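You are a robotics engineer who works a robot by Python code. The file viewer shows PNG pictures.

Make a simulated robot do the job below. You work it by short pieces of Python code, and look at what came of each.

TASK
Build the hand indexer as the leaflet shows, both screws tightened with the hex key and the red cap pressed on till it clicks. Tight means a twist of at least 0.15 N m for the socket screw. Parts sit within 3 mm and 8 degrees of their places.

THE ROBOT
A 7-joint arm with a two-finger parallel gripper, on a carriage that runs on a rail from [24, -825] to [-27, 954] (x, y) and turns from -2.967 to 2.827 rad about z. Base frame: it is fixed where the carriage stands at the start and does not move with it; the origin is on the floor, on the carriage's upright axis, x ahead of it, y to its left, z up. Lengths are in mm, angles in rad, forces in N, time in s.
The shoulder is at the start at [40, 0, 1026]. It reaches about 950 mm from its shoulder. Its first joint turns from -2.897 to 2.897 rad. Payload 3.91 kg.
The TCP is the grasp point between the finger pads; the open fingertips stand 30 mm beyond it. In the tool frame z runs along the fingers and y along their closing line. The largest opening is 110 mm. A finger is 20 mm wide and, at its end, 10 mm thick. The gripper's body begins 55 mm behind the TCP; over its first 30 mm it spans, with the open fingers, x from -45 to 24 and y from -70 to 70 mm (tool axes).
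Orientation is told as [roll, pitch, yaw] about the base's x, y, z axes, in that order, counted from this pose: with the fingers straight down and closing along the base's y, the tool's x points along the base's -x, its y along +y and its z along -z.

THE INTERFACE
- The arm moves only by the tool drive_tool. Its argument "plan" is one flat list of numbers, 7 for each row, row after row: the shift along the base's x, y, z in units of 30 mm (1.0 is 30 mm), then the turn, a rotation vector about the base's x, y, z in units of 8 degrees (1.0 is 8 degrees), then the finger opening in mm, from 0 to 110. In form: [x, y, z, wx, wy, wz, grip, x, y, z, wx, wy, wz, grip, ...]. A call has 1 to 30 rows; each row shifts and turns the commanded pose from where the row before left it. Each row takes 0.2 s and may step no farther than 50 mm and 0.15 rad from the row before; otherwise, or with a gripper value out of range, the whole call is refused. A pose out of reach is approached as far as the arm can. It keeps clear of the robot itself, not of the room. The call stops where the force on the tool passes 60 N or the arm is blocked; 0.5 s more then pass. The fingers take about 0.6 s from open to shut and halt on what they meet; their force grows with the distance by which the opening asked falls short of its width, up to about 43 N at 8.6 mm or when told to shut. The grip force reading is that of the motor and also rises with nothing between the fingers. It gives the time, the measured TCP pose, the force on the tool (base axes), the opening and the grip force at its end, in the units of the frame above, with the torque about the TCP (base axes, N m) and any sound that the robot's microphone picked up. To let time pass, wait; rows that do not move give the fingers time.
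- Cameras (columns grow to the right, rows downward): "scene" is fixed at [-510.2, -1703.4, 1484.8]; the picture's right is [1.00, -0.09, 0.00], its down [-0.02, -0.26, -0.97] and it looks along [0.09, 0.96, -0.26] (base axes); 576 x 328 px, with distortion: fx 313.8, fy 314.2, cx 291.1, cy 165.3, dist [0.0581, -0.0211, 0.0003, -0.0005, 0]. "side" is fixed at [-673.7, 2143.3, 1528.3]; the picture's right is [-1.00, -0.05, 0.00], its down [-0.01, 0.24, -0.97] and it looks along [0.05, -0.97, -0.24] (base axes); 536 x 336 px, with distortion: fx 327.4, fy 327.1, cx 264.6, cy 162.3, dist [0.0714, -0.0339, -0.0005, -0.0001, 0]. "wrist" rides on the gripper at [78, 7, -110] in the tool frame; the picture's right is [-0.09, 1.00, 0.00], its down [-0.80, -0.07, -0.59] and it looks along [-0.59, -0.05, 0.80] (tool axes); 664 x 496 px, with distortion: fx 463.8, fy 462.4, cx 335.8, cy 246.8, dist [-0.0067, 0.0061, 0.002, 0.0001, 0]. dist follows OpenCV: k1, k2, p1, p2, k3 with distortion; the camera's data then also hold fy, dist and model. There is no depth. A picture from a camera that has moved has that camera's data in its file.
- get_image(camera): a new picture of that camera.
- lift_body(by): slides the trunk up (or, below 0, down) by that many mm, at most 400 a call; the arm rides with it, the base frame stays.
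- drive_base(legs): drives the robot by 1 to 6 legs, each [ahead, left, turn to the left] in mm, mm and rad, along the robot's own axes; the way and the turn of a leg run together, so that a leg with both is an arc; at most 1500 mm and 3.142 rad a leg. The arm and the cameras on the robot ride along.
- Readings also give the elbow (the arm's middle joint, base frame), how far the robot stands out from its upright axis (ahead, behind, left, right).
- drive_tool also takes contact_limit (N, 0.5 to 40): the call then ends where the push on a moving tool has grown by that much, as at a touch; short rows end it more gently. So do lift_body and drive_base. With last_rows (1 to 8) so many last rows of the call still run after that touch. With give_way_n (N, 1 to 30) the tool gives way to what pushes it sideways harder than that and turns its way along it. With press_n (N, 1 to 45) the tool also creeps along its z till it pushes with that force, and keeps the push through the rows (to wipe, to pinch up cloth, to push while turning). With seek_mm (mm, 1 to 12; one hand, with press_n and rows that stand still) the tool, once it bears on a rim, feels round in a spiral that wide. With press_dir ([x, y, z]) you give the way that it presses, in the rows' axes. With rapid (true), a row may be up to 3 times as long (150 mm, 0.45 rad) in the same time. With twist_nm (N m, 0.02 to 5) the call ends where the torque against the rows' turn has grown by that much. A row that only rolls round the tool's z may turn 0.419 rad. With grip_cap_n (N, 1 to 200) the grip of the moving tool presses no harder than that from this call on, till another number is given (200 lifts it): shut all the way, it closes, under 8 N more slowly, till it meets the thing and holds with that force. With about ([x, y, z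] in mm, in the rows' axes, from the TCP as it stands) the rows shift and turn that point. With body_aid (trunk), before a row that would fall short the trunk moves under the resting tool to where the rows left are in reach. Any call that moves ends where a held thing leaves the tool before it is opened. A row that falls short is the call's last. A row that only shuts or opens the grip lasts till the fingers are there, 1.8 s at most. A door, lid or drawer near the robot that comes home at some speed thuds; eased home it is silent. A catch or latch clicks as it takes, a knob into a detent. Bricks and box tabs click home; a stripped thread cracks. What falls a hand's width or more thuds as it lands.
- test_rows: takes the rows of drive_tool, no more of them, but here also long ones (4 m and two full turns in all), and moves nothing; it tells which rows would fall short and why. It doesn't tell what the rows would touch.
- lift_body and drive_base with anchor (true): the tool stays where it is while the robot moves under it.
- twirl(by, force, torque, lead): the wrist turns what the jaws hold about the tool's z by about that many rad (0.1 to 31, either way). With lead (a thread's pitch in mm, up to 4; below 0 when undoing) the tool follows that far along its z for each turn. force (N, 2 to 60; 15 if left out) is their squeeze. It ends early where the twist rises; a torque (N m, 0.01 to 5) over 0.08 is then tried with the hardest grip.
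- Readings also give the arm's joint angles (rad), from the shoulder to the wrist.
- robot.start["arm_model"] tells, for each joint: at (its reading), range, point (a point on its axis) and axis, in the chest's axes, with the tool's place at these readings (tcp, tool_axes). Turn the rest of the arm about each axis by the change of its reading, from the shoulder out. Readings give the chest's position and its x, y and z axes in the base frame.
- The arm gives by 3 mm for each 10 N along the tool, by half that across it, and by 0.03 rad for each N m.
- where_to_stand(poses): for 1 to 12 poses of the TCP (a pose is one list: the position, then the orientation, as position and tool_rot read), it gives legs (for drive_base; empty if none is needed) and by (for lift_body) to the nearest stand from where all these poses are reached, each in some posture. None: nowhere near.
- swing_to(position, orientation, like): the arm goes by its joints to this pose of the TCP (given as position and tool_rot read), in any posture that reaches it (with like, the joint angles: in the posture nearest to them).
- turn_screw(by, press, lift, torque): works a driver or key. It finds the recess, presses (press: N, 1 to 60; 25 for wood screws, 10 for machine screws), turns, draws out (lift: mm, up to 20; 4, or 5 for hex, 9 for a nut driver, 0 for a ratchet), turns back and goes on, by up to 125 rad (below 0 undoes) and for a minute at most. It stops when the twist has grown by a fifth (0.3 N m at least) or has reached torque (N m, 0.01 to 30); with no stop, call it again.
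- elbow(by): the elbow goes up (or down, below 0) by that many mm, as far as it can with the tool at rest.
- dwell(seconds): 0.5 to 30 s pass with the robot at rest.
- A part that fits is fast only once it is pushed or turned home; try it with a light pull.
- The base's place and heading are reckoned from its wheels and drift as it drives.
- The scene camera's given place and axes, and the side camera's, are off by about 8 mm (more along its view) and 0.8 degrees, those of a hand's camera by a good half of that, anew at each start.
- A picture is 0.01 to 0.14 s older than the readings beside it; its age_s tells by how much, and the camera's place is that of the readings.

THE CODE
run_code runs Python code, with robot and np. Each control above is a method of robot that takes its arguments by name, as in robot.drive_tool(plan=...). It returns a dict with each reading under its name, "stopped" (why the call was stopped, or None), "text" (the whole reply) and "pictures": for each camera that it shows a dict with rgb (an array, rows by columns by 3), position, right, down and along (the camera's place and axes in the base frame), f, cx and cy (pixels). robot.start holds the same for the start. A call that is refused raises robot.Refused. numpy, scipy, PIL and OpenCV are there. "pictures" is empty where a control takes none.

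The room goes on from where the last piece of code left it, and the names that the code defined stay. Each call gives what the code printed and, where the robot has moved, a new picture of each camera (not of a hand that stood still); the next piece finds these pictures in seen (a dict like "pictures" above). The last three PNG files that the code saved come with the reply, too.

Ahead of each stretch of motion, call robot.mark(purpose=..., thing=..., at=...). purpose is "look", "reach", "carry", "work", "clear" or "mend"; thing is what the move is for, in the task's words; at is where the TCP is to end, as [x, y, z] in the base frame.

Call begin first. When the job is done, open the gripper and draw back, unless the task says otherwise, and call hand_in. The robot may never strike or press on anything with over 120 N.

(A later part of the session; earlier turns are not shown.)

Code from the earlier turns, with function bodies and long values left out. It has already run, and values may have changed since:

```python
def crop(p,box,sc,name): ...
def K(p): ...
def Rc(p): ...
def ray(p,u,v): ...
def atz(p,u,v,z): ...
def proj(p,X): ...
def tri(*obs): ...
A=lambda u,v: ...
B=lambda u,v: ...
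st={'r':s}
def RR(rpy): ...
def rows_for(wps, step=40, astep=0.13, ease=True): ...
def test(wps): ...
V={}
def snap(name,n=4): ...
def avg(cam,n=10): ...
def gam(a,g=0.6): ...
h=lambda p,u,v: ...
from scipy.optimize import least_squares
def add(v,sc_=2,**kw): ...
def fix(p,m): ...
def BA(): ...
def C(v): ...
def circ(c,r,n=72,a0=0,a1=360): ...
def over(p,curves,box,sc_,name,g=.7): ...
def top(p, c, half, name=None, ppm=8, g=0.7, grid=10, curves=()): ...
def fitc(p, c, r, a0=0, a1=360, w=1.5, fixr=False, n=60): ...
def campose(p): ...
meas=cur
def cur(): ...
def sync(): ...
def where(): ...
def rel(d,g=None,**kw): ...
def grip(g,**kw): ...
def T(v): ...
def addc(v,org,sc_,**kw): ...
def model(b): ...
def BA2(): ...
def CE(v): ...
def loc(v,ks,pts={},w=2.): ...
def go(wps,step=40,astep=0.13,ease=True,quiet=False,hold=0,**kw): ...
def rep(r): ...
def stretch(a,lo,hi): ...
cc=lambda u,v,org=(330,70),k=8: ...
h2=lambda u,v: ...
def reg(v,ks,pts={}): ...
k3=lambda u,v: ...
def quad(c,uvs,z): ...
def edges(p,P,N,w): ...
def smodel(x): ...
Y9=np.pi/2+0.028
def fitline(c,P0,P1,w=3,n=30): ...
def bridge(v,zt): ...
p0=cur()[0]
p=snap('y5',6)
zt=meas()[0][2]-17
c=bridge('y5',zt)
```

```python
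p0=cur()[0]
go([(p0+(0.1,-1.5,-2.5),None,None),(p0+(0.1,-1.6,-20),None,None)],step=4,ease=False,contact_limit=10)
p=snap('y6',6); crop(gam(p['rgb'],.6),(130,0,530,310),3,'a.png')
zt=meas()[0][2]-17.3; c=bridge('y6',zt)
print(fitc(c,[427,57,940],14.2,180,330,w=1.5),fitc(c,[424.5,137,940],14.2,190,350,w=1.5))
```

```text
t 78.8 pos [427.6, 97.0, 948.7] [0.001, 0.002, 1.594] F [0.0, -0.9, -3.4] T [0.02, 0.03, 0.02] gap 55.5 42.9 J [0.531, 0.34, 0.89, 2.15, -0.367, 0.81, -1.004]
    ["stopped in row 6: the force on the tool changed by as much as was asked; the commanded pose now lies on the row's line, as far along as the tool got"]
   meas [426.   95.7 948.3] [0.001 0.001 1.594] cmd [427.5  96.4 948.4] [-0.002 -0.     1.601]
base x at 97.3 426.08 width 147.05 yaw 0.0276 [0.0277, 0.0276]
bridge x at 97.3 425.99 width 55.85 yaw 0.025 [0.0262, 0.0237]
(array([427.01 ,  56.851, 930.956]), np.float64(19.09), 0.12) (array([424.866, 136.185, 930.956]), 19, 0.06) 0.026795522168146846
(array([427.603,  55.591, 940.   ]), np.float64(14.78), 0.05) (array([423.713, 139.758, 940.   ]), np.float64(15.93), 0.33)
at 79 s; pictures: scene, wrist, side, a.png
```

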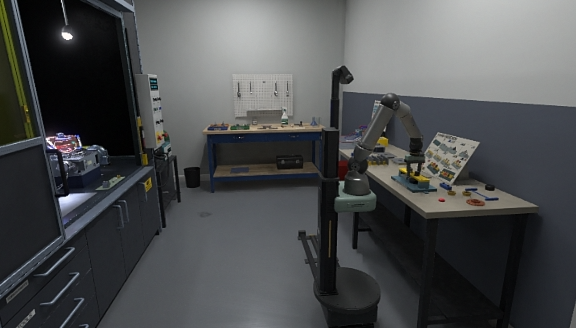

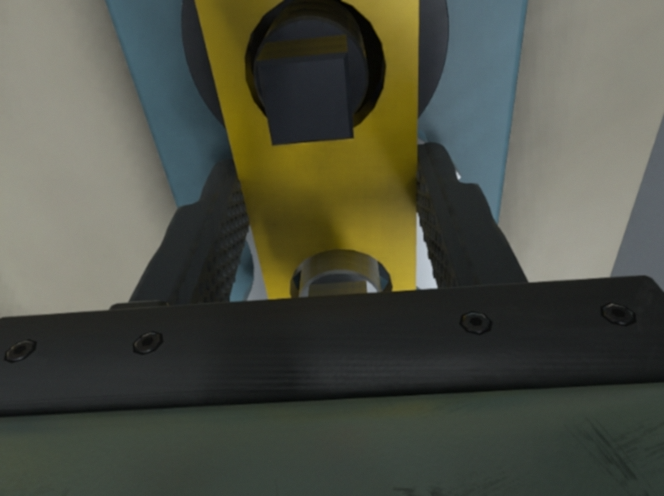

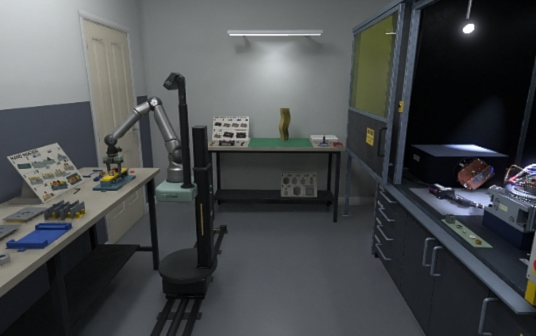

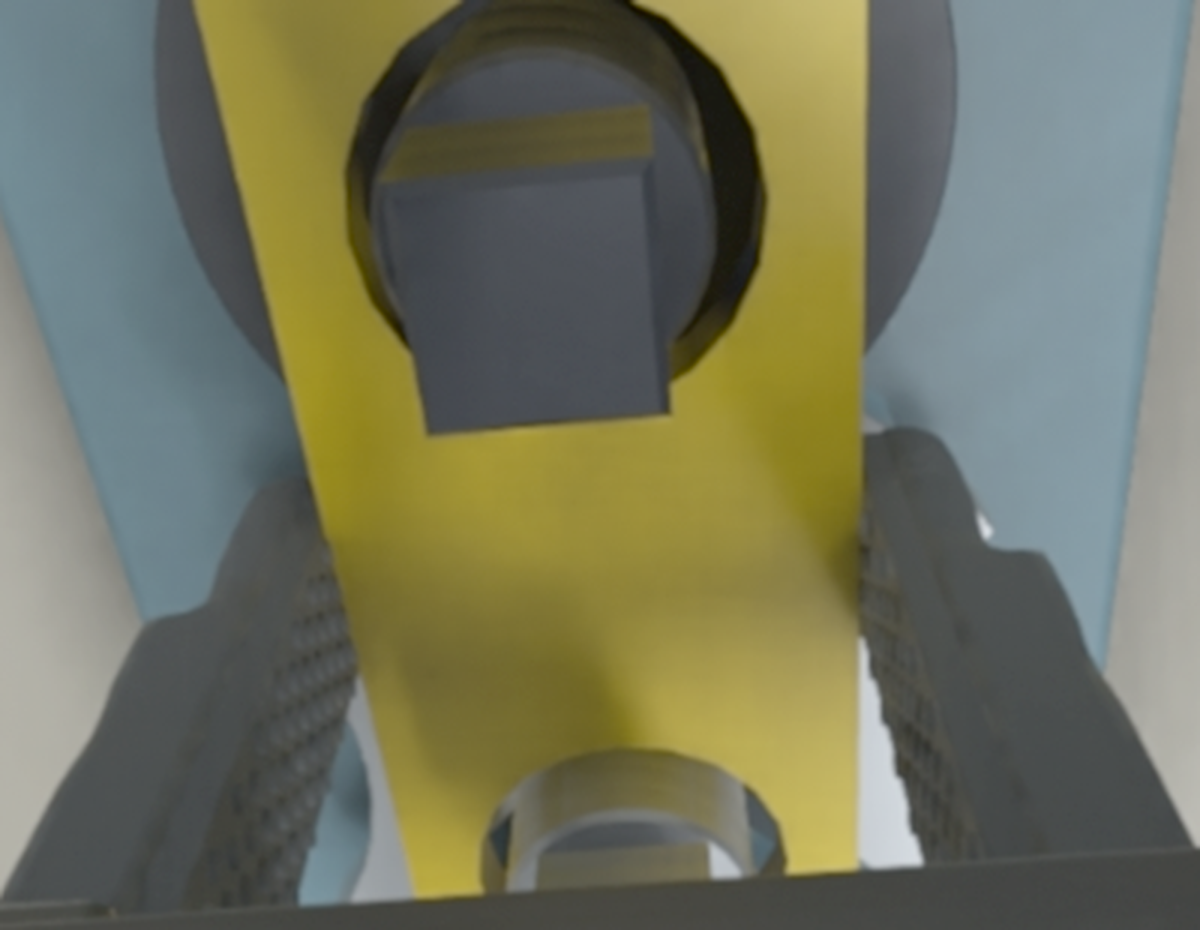

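```python
c=C('y4')
for t in(8,10): print(t,fitc(c,[427.7,55.5,984.3-t],19,30,150,w=1.5,fixr=True))
c=C('y0')
for nm,uv_,uv1 in[('s1',(624,255),(636,330)),('s2',(788,242),(720,322))]:
    print(tri((c,*h2(*uv_)),(CE('v1'),*h2(*uv1))))
    for z in(884,887,890): print(nm,fitc(c,atz(c,*h2(*uv_),z),6,-100,100))
print(tri((c,*h2(788,242)),(CE('v3'),*h2(383,552))))
for z in(876,880): quad(c,[h2(*q) for q in[(555,205),(851,179),(850,270),(568,294)]],z)
print(atz(c,*h2(560,184),860.5),atz(c,*h2(841,159),860.5))
crop(gam(V['y0']['rgb'],.5),(270,70,440,160),8,'a.png')
sc=avg('scene');sd=avg('side')
crop(gam(sc['rgb']),(385,155,445,200),16,'b.png')
```

```text
8 (array([427.66 ,  54.816, 976.3  ]), 19, 0.08)
10 (array([427.758,  55.647, 974.3  ]), 19, 0.08)
(array([590.026,  -9.94 , 886.385]), [0.34, 0.34])
s1 (array([591.185, -10.492, 884.   ]), np.float64(6.72), 0.09)
s1 (array([589.983, -10.262, 887.   ]), np.float64(6.64), 0.09)
s1 (array([588.783, -10.028, 890.   ]), np.float64(6.55), 0.09)
(array([589.174,  33.698, 886.257]), [0.28, 0.28])
s2 (array([590.175,  33.68 , 884.   ]), np.float64(6.43), 0.08)
s2 (array([588.988,  33.357, 887.   ]), np.float64(6.35), 0.08)
s2 (array([587.796,  33.034, 890.   ]), np.float64(6.27), 0.08)
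(array([589.38 ,  33.522, 885.458]), [0.01, 0.01])
876 [590.691  11.64  876.   ] [25.955 79.416 25.762 80.265] [-179.4, 91.6, 2.4, -88.2]
880 [589.151  11.581 880.   ] [25.536 78.132 25.345 78.968] [-179.4, 91.6, 2.4, -88.2]
[578.218 -28.447 860.5  ] [575.959  50.606 860.5  ]
at 79 s; pictures: a.png, b.png
```

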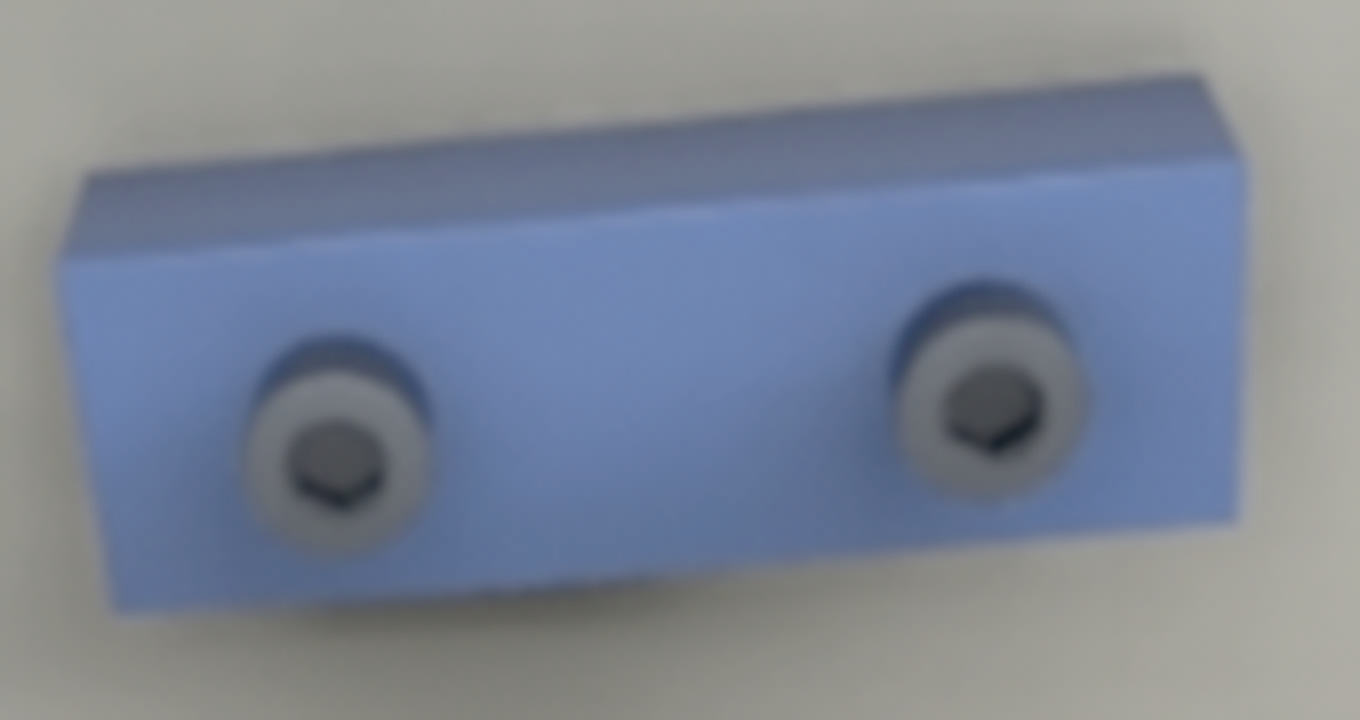

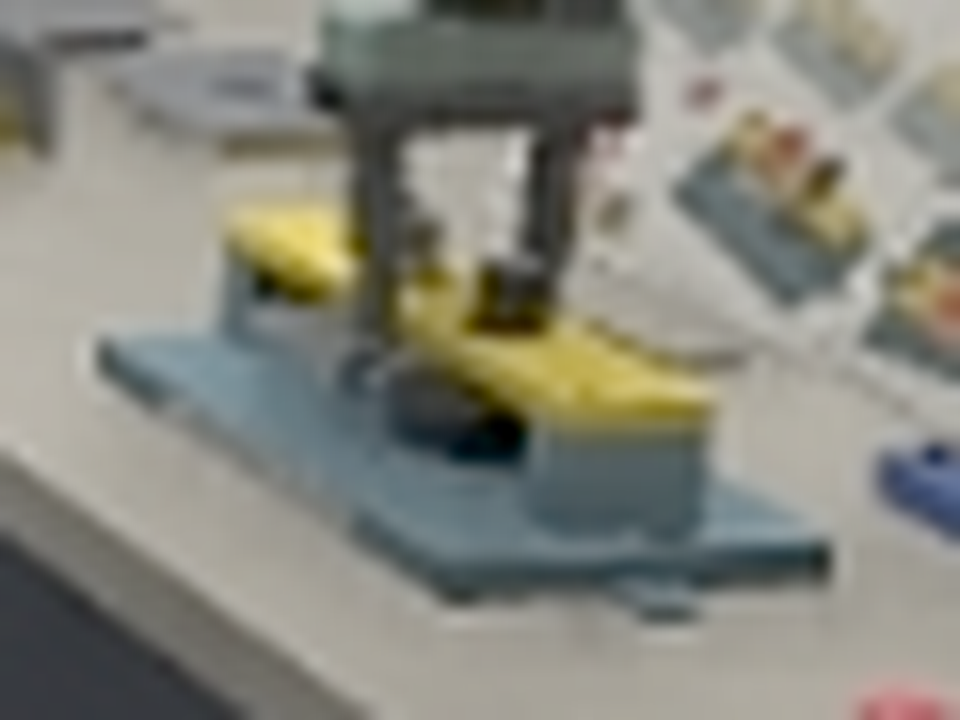

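```python
robot.mark(purpose='clear',thing='yellow bridge',at=[427.5,96.4,1005])
grip(76)
robot.mark(purpose='reach',thing='first screw',at=[590,-10,909])
go([((427.5,96.4,1000),None,None),((470,70,1012),(0,0,Y9),34),((582,-6,965),None,34),((590.8,-10.4,925),None,34)],step=35)
p=snap('c1',6); crop(gam(p['rgb'],.6),(130,0,530,310),3,'a.png'); c=C('c1')
for z in(885,887): print(fitc(c,[590,-10,z],6.5,-10,190,w=2.5),fitc(c,[589,33.5,z],6.5,-10,190,w=2.5))
```

```text
t 79.3 pos [427.7, 97.5, 948.7] [0.003, 0.003, 1.594] F [-0.4, -0.5, -0.2] T [-0.02, -0.02, 0.03] gap 75.5 0.0 J [0.529, 0.34, 0.89, 2.149, -0.368, 0.808, -1.002]
    ['mean force: [0.02, 0.01, -0.96]']
   meas [426.1  96.3 948.2] [0.001 0.001 1.594] cmd [427.5  96.4 948.4] [-0.002 -0.     1.601]
t 82.4 pos [589.7, -9.6, 924.6] [0.001, 0.003, 1.601] F [0.8, -0.2, 0.2] T [-0.01, 0.04, 0.03] gap 33.7 0.1 J [0.522, 0.707, 0.728, 1.646, -0.541, 1.0, -1.213]
   meas [588.3  -9.6 925.7] [-0.     0.003  1.6  ] cmd [590.8 -10.4 925. ] [0.    0.    1.599]
(array([591.17 ,  -8.519, 885.   ]), np.float64(5.05), 0.16) (array([589.954,  36.414, 885.   ]), np.float64(4.94), 0.13)
(array([590.902,  -8.768, 887.   ]), np.float64(4.8), 0.17) (array([589.78 ,  35.042, 887.   ]), np.float64(4.82), 0.17)
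at 82 s; pictures: scene, wrist, side, a.png
```

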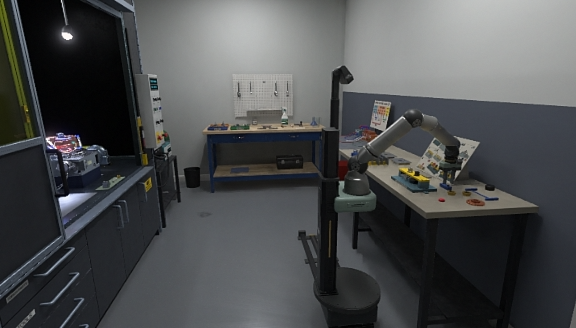

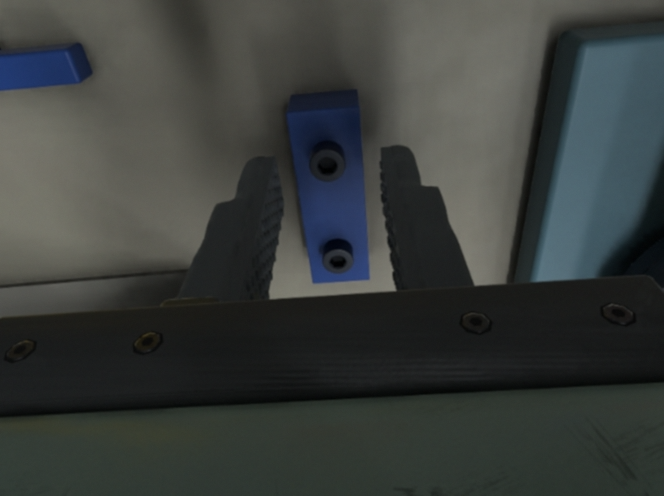

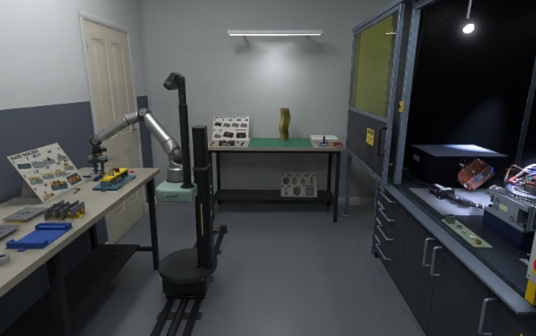

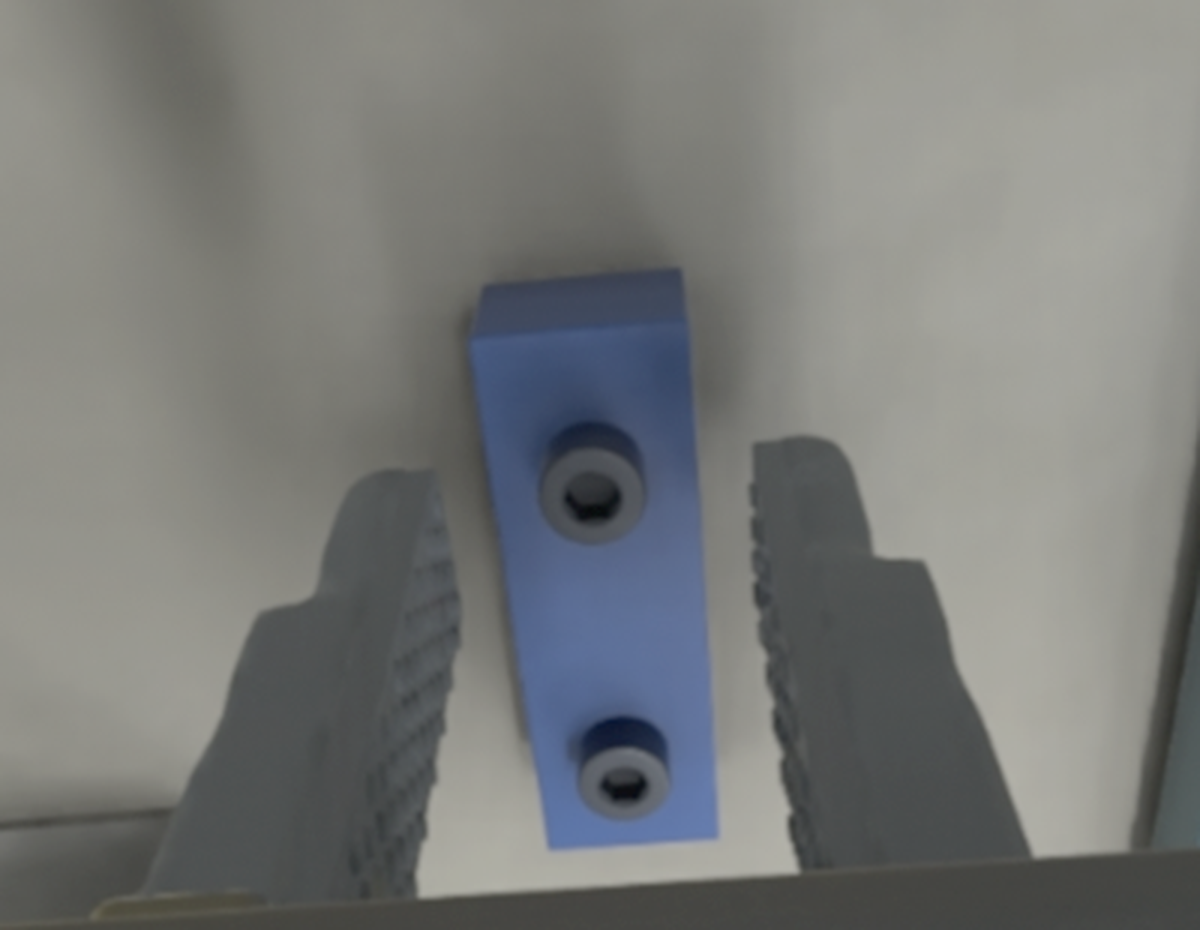

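```python
for z in(884,886,888):
    a=fitc(c,atz(c,*k3(593,494),z),6.5,-10,190,w=.7);b=fitc(c,atz(c,*k3(624,783),z),6.5,-10,190,w=.7);print(a,b,np.linalg.norm(a[0]-b[0]),fitc(c,a[0]-(0,0,8),6.5,220,320,w=1,fixr=True))
for z in(876,878): quad(c,[k3(*q) for q in[(471,341),(689,322),(718,838),(549,850)]],z)
```

```text
(array([589.58 ,  -8.546, 884.   ]), np.float64(6.72), 0.04) (array([588.444,  36.239, 884.   ]), np.float64(6.72), 0.07) 44.79960545504314 (array([589.738,  -8.452, 876.   ]), 6.5, 0.04)
(array([589.476,  -9.526, 886.   ]), np.float64(6.63), 0.03) (array([588.352,  34.676, 886.   ]), np.float64(6.63), 0.07) 44.21632763296335 (array([589.636,  -9.3  , 878.   ]), 6.5, 0.04)
(array([589.367, -10.514, 888.   ]), np.float64(6.54), 0.03) (array([588.259,  33.112, 888.   ]), np.float64(6.54), 0.07) 43.639812173396344 (array([589.526, -10.145, 880.   ]), 6.5, 0.04)
876 [589.006  14.023 876.   ] [80.782 26.118 80.632 25.983] [-88.6, -178.4, 91.3, 1.9]
878 [588.911  12.809 878.   ] [79.787 25.797 79.638 25.663] [-88.6, -178.4, 91.3, 1.9]
at 82 s; pictures: none, as the robot has not moved
```

```python
rel((0.9,-0.4,-15.3),24,step=8,contact_limit=5); grip(7)
p=snap('c2',4)
robot.mark(purpose='carry',thing='first screw',at=[419.2,-24.9,968])
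p0=cur()[0]
go([(p0+(0,0,30),None,None)],step=15,ease=False,quiet=True) if False else None
go([(p0+(0,0,45),None,None),((540,-15,1005),None,None),((440,-23,1008),None,None),((420.2,-25.2,992),None,None)],step=28)
p=snap('c3',6); crop(gam(p['rgb'],.6),(130,0,530,310),3,'a.png'); crop(gam(V['c2']['rgb'],.5),(270,120,390,230),7,'b.png');crop(gam(V['c3']['rgb'],.5),(270,120,390,230),7,'c.png')
```

```text
t 83.5 pos [590.6, -11.1, 911.1] [-0.001, 0.003, 1.601] F [1.2, -1.0, 1.6] T [-0.05, 0.01, 0.0] gap 23.7 0.1 J [0.513, 0.73, 0.712, 1.651, -0.557, 0.972, -1.204]
   meas [590.  -11.3 908.8] [0.    0.002 1.602] cmd [591.7 -10.8 909.7] [0.    0.    1.599]
t 84.1 pos [590.5, -11.0, 911.2] [-0.001, 0.003, 1.601] F [0.7, -0.2, -0.6] T [-0.01, -0.03, -0.03] gap 12.1 24.6 J [0.513, 0.73, 0.712, 1.651, -0.557, 0.972, -1.204]
    ['mean force: [-0.2, -0.18, 0.65]']
   meas [590.  -11.1 908.8] [0.    0.002 1.603] cmd [591.7 -10.8 909.7] [0.    0.    1.599]
t 86.8 pos [420.6, -25.1, 991.9] [-0.001, 0.003, 1.601] F [0.6, -0.2, -0.2] T [0.01, 0.02, 0.02] gap 12.1 24.3 J [0.934, 0.188, 0.946, 2.155, -0.201, 0.883, -1.47]
   meas [419.2 -26.9 992. ] [-0.001  0.001  1.6  ] cmd [420.2 -25.2 992. ] [0.    0.    1.599]
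at 87 s; pictures: scene, wrist, side, a.png, b.png, c.png
```

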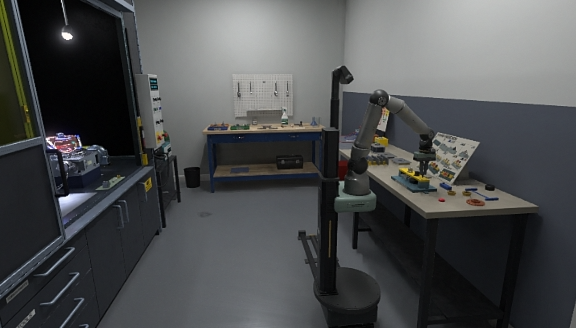

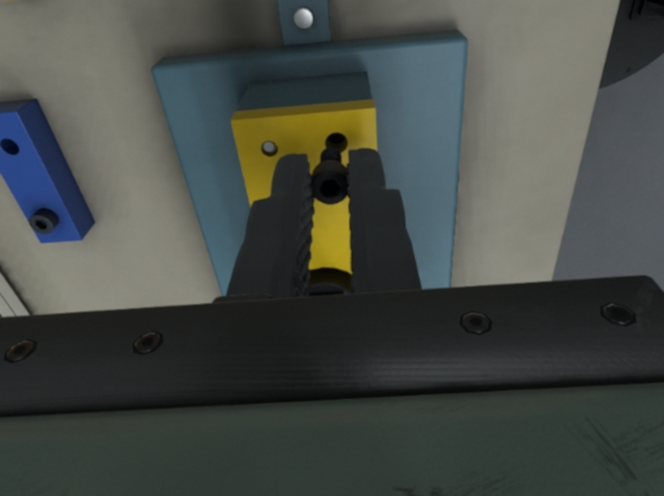

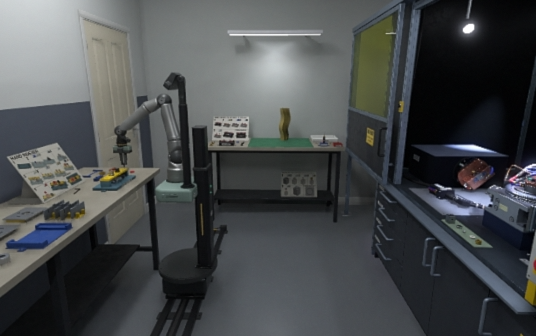

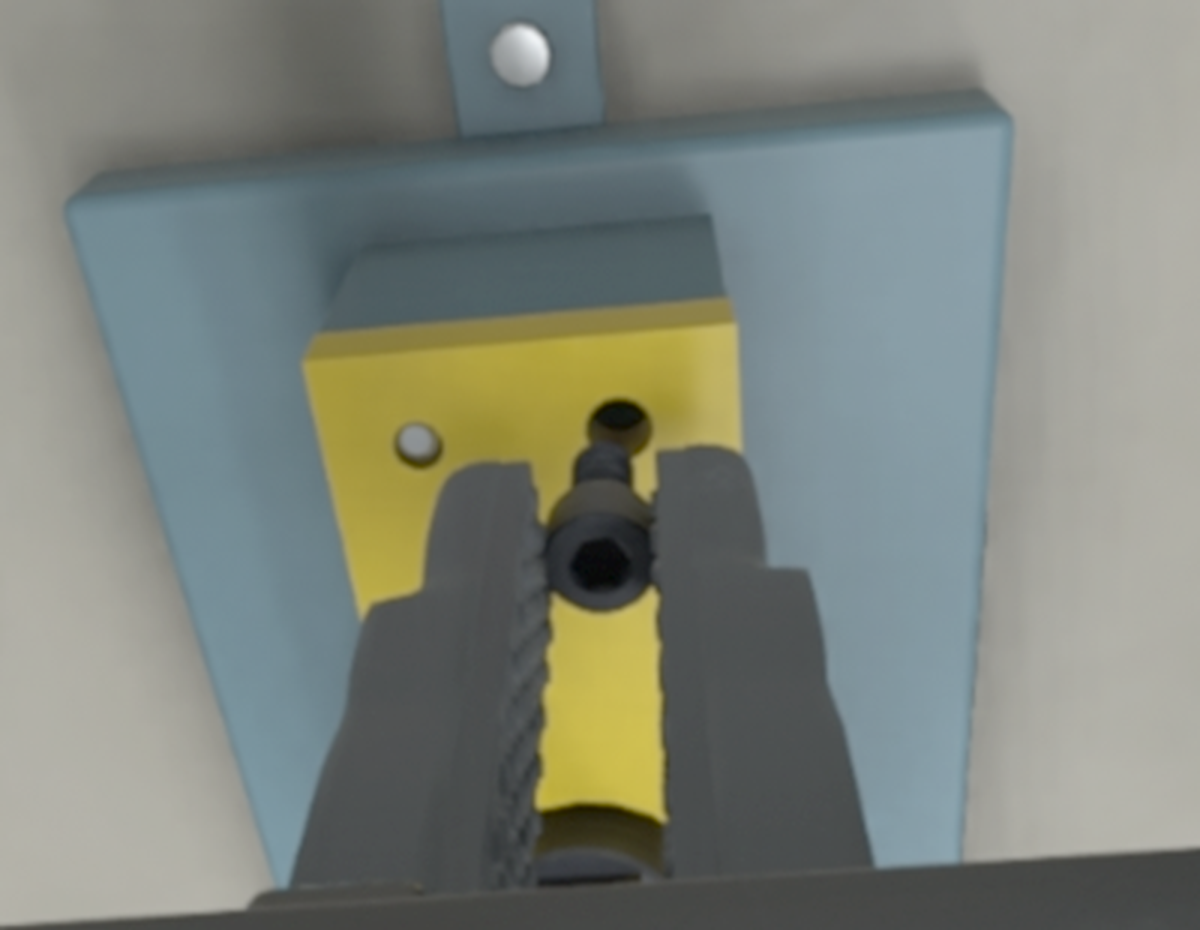

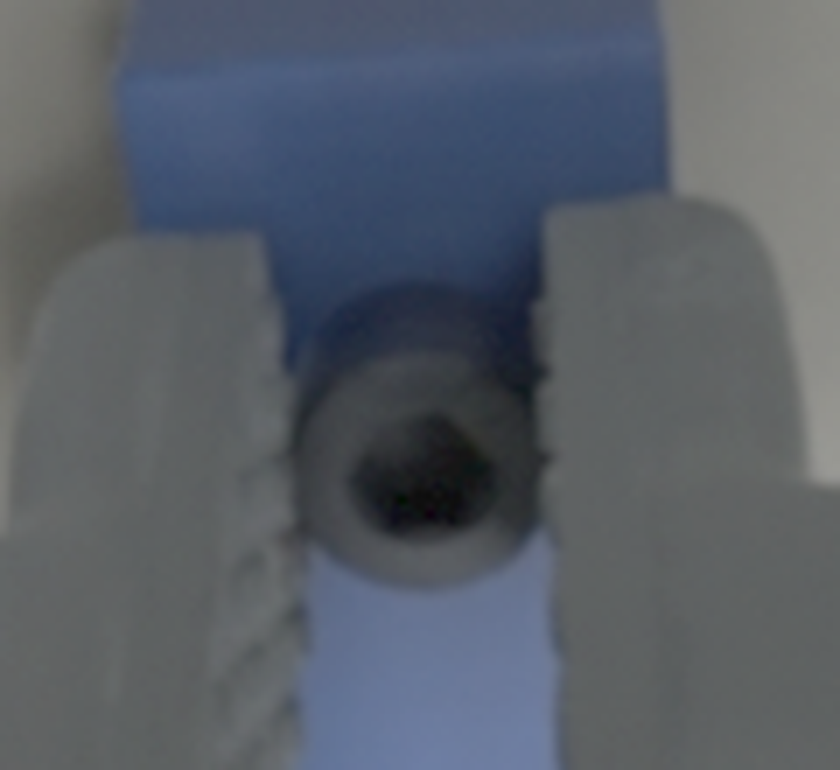

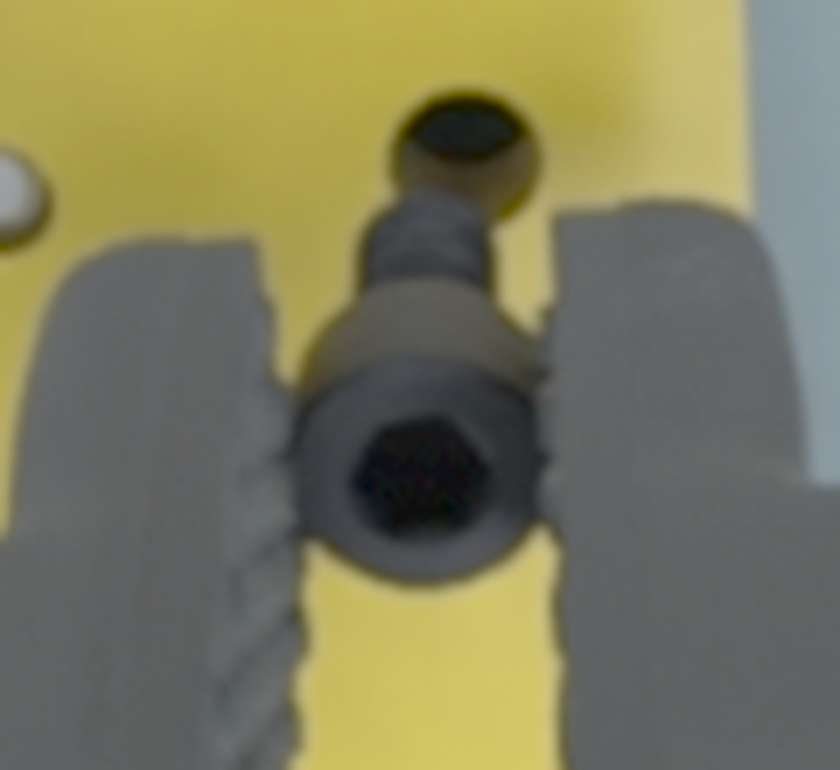

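```python
c=C('c3'); k7=lambda u,v:cc(u,v,(270,120),7)
for z in(930,931,932):
    print(fitc(c,atz(c,*k7(465,158),z),4.35,150,390,w=.8),fitc(c,atz(c,*k3(418,444),z),3.25,w=.8),np.linalg.norm(atz(c,*k3(303,361),z)-atz(c,*k3(737,322),z)))
for z in(968,969,970):
    a=fitc(c,atz(c,*k7(420,473),z),6.5,40,140,w=.8,fixr=True);print(a,atz(c,*k7(420,476),z),fitc(c,a[0]-(0,0,8),6.5,200,235,w=1,fixr=True))
for z in(943,945,947): print(fitc(c,atz(c,*k7(427,255),z),4,150,390,w=.6))
```

```text
(array([417.34 , -25.364, 930.   ]), np.float64(4.45), 0.04) (array([444.547, -24.365, 930.   ]), np.float64(3.12), 0.09) 56.35450170644019
(array([417.311, -25.799, 931.   ]), np.float64(4.42), 0.04) (array([444.356, -24.814, 931.   ]), np.float64(3.1), 0.08) 56.03157307478948
(array([417.279, -26.244, 932.   ]), np.float64(4.4), 0.04) (array([444.165, -25.261, 932.   ]), np.float64(3.08), 0.09) 55.70864444313872
(array([419.253, -26.39 , 968.   ]), 6.5, 0.04) [419.315 -26.183 968.   ] (array([420.143, -27.173, 960.   ]), 6.5, 0.12)
(array([419.198, -26.998, 969.   ]), 6.5, 0.04) [419.262 -26.738 969.   ] (array([420.102, -27.639, 961.   ]), 6.5, 0.1)
(array([419.143, -27.607, 970.   ]), 6.5, 0.04) [419.209 -27.293 970.   ] (array([420.081, -28.118, 962.   ]), 6.5, 0.1)
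(array([419.382, -25.419, 943.   ]), np.float64(4.0), 0.07)
(array([419.29 , -26.366, 945.   ]), np.float64(3.95), 0.06)
(array([419.202, -27.313, 947.   ]), np.float64(3.9), 0.06)
at 87 s; pictures: none, as the robot has not moved
```

```python
p0=cur()[0]
go([(p0+(-1.9,0.8,-8),None,None),(p0+(-1.9,0.8,-30),None,None)],step=6,ease=False,contact_limit=5)
p=snap('c4',6); crop(gam(p['rgb'],.5),(230,90,410,230),6,'a.png')
```

```text
t 88.7 pos [419.1, -24.4, 966.2] [-0.006, 0.004, 1.601] F [2.6, -0.7, -0.3] T [-0.03, -0.07, -0.01] gap 12.4 23.7 J [0.894, 0.232, 0.915, 2.194, -0.258, 0.815, -1.414]
    ["stopped in row 6: the force on the tool changed by as much as was asked; the commanded pose now lies on the row's line, as far along as the tool got"]
   meas [417.3 -25.2 967.9] [-0.004  0.002  1.601] cmd [418.3 -24.4 967. ] [0.    0.    1.599]
at 89 s; pictures: scene, wrist, side, a.png
```

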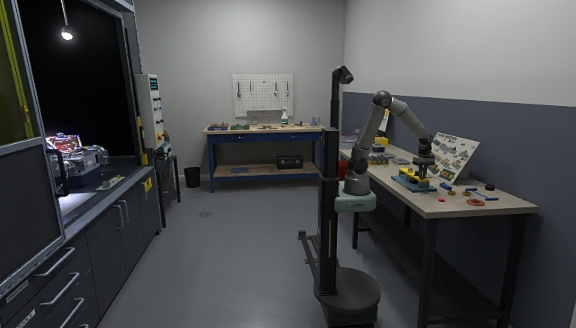

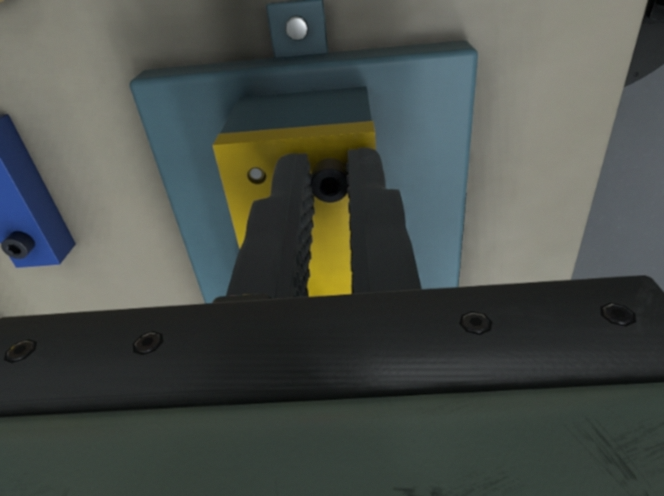

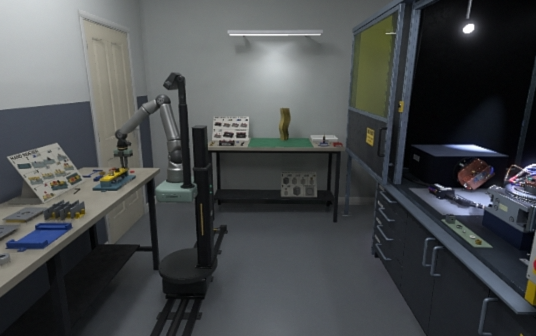

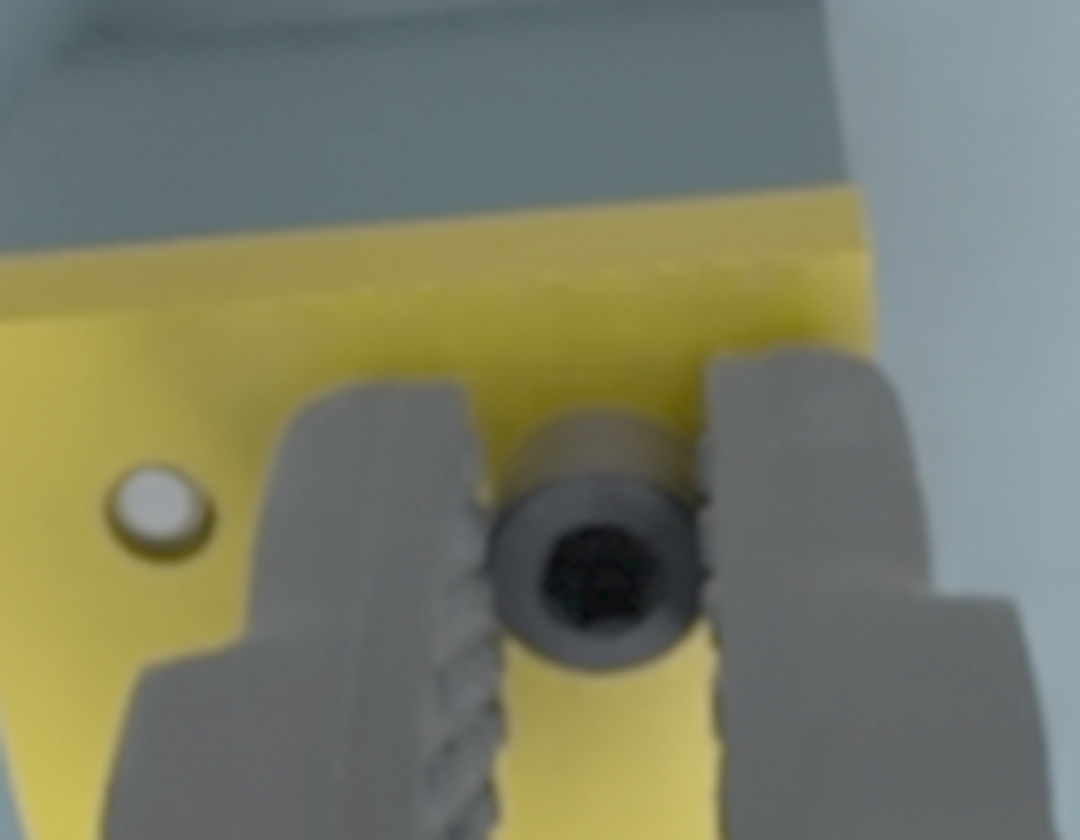

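```python
robot.mark(purpose='work',thing='first screw',at=[418.6,-24.8,963])
r=robot.twirl(by=12.6,force=15,torque=0.06,lead=1.25); st['r']=r; rep(r); where()
p=snap('c5',6); crop(gam(p['rgb'],.5),(230,90,410,230),6,'a.png')
```

```text
t 113.4 pos [418.2, -25.4, 965.3] [-0.004, 0.007, -1.586] F [-0.1, 0.6, 0.4] T [0.02, -0.02, 0.01] gap 21.3 0.0 J [0.105, 0.161, 0.04, 2.189, 0.0, 0.798, 1.52]
    ['mean force: [-0.05, 0.08, -0.32]', 'fingers rolled: 12.601', 'strokes: 5']
   meas [418.9 -25.6 965.1] [-0.003  0.007 -1.587] cmd [418.3 -24.4 967. ] [0.    0.    1.599]
at 113 s; pictures: scene, wrist, side, a.png
```

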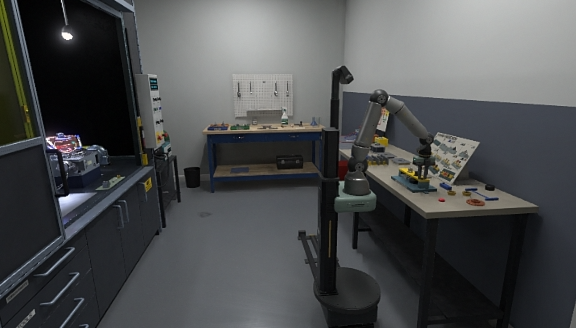

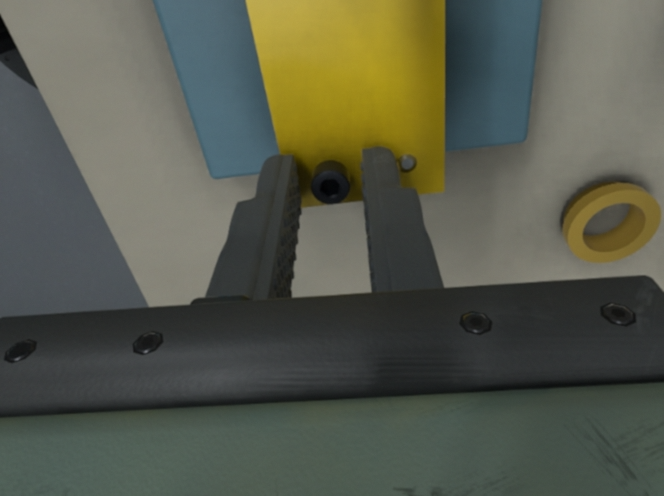

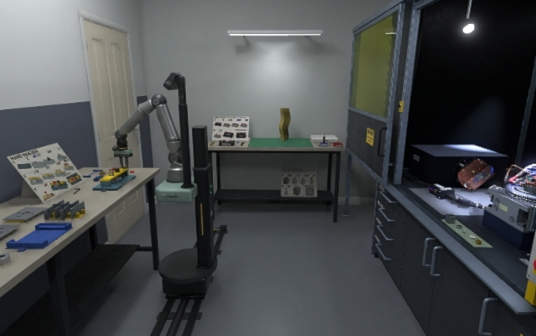

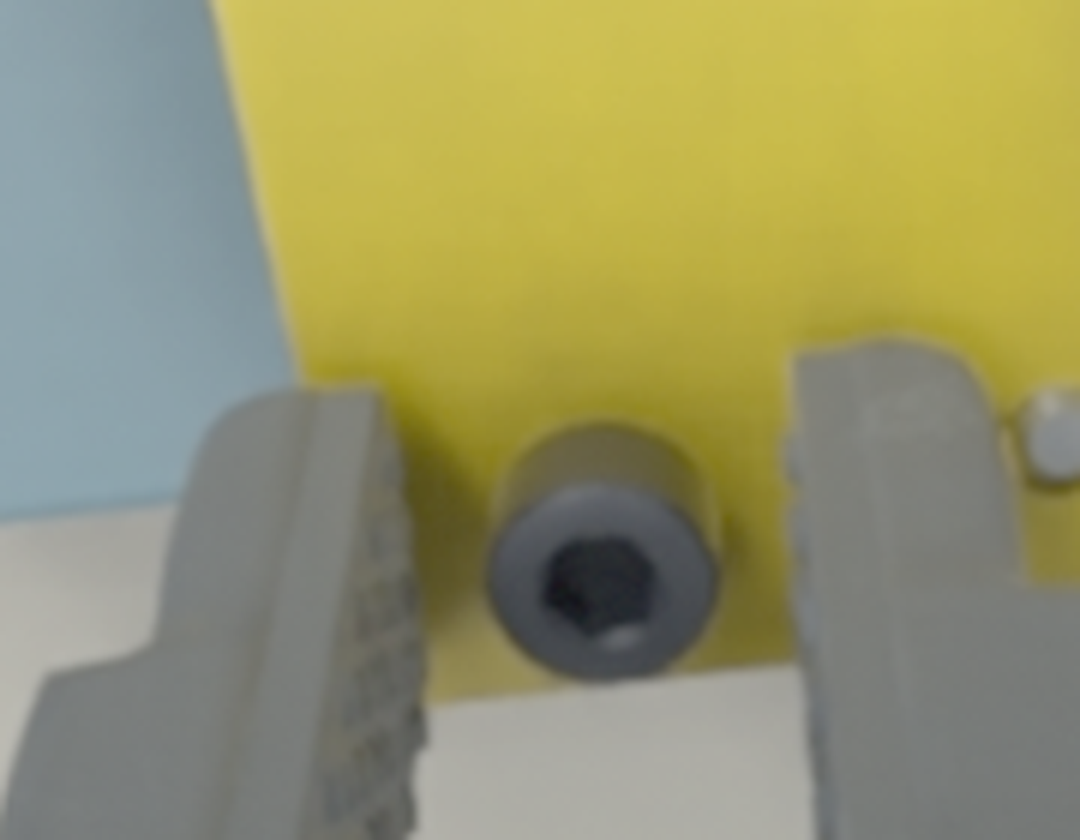

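```python
k6=lambda u,v:cc(u,v,(230,90),6)
def headz(v,duv,huv,sg=1):
    c=C(v); d=fitc(c,atz(c,*duv,931),3.25,w=.7)[0]; ax=d+sg*np.array([-26.95,-0.85,0])
    o,dr=ray(c,*huv); t=((ax-o)[:2]@dr[:2])/(dr[:2]@dr[:2]); P=o+t*dr; print(v,'dowel',d,'axis',ax,'head',P,'tcp',campose(V[v])[0]); return P
headz('c4',k6(160,511),k6(599,574));headz('c5',(407.5,162.5),k6(603,582))
c=C('c5');print(atz(c,444.5,191.5,931),atz(C('c4'),214,145,931),atz(C('c4'),*k6(868,250),931))
```

```text
c4 dowel [444.36  -23.561 931.   ] axis [417.41  -24.411 931.   ] head [417.614 -24.431 942.111] tcp [417.346 -25.218 967.924]
c5 dowel [446.206 -24.262 931.   ] axis [419.256 -25.112 931.   ] head [419.068 -25.085 942.356] tcp [418.93  -25.552 965.13 ]
[459.01  -37.483 931.   ] [456.987 -36.404 931.   ] [401.666 -38.214 931.   ]
at 113 s; pictures: none, as the robot has not moved
```

```python
r=robot.twirl(by=15.7,force=15,torque=0.06,lead=1.25); st['r']=r; rep(r); where()
p=snap('c6',6); crop(gam(p['rgb'],.5),(230,90,410,230),6,'a.png')
```

```text
t 147.4 pos [417.9, -25.3, 963.3] [-0.01, 0.012, -0.788] F [-0.2, -0.3, 0.2] T [-0.03, 0.04, 0.03] gap 21.1 0.0 J [0.031, 0.169, -0.038, 2.185, 0.012, 0.805, 0.712]
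    ['mean force: [-0.24, -0.06, 0.27]', 'fingers rolled: 12.723', 'strokes: 6', 'stopped: the twist at the wrist rose to the torque asked for']
   meas [419.3 -24.  963.1] [-0.008  0.015 -0.787] cmd [418.3 -24.4 967. ] [0.    0.    1.599]
at 147 s; pictures: scene, wrist, side, a.png
```

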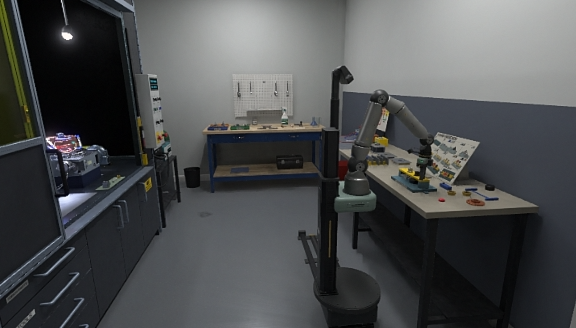

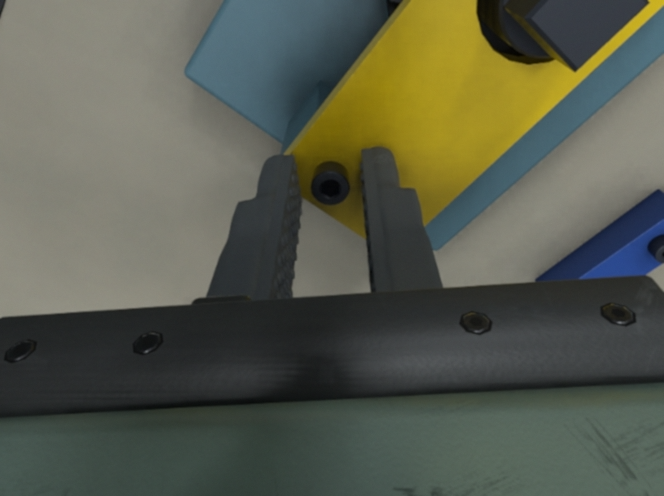

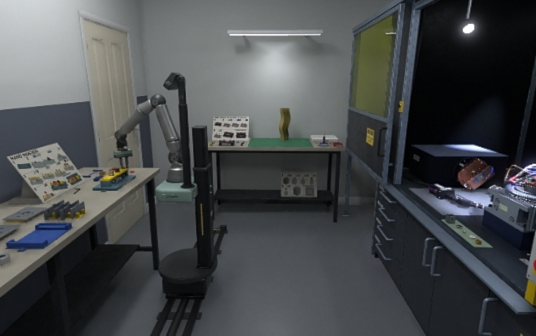

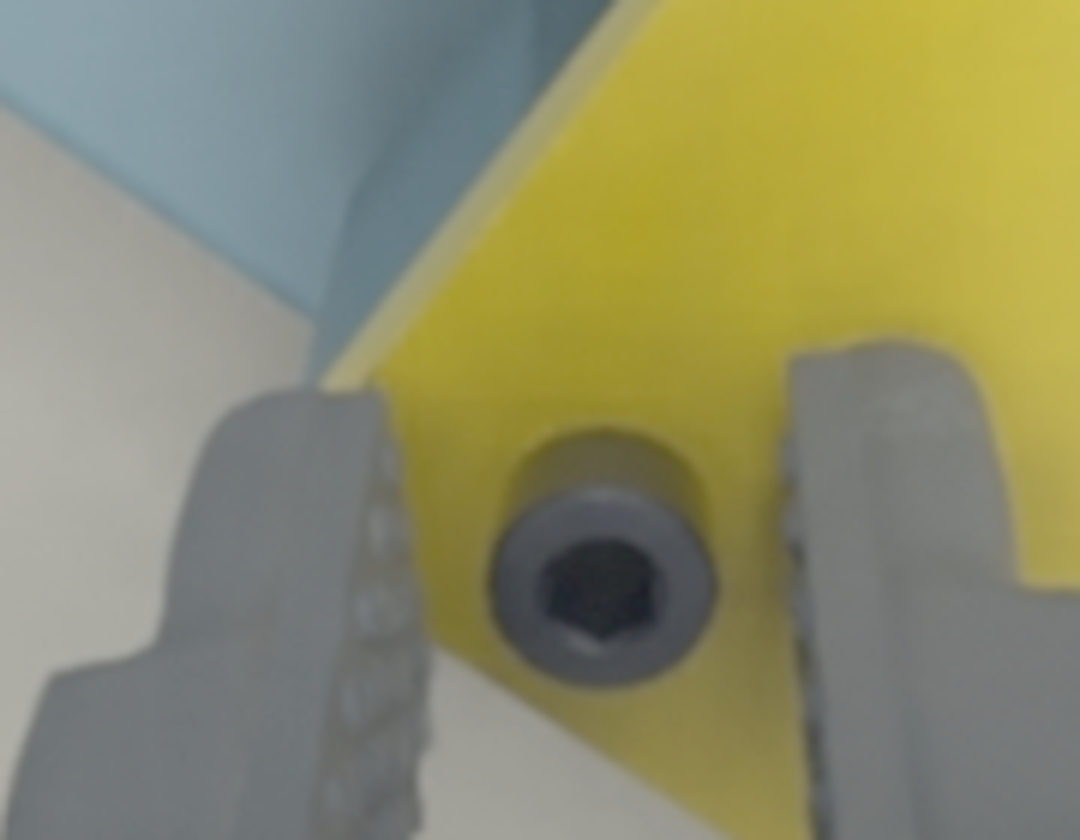

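```python
sync(); st['g']=21
robot.mark(purpose='reach',thing='second screw',at=[589,33.5,909])
p0=cur()[0]
go([(p0+(0,0,30),None,30),((470,-8,1003),(0,0,-.55),30),((580,30,962),(0,0,0.028),30),((589.2,33.4,925),None,30)],step=35)
p=snap('e1',6); crop(gam(p['rgb'],.6),(130,0,530,310),3,'a.png'); c=C('e1')
```

```text
t 150.0 pos [590.5, 34.0, 925.0] [0.0, 0.001, 0.026] F [-0.1, -0.1, -0.1] T [-0.03, 0.0, 0.0] gap 29.8 0.1 J [0.017, 0.595, 0.108, 1.639, -0.077, 0.915, 0.093]
   meas [589.3  33.3 924.7] [0.    0.001 0.025] cmd [589.2  33.4 925. ] [-0.     0.     0.028]
at 150 s; pictures: scene, wrist, side, a.png
```

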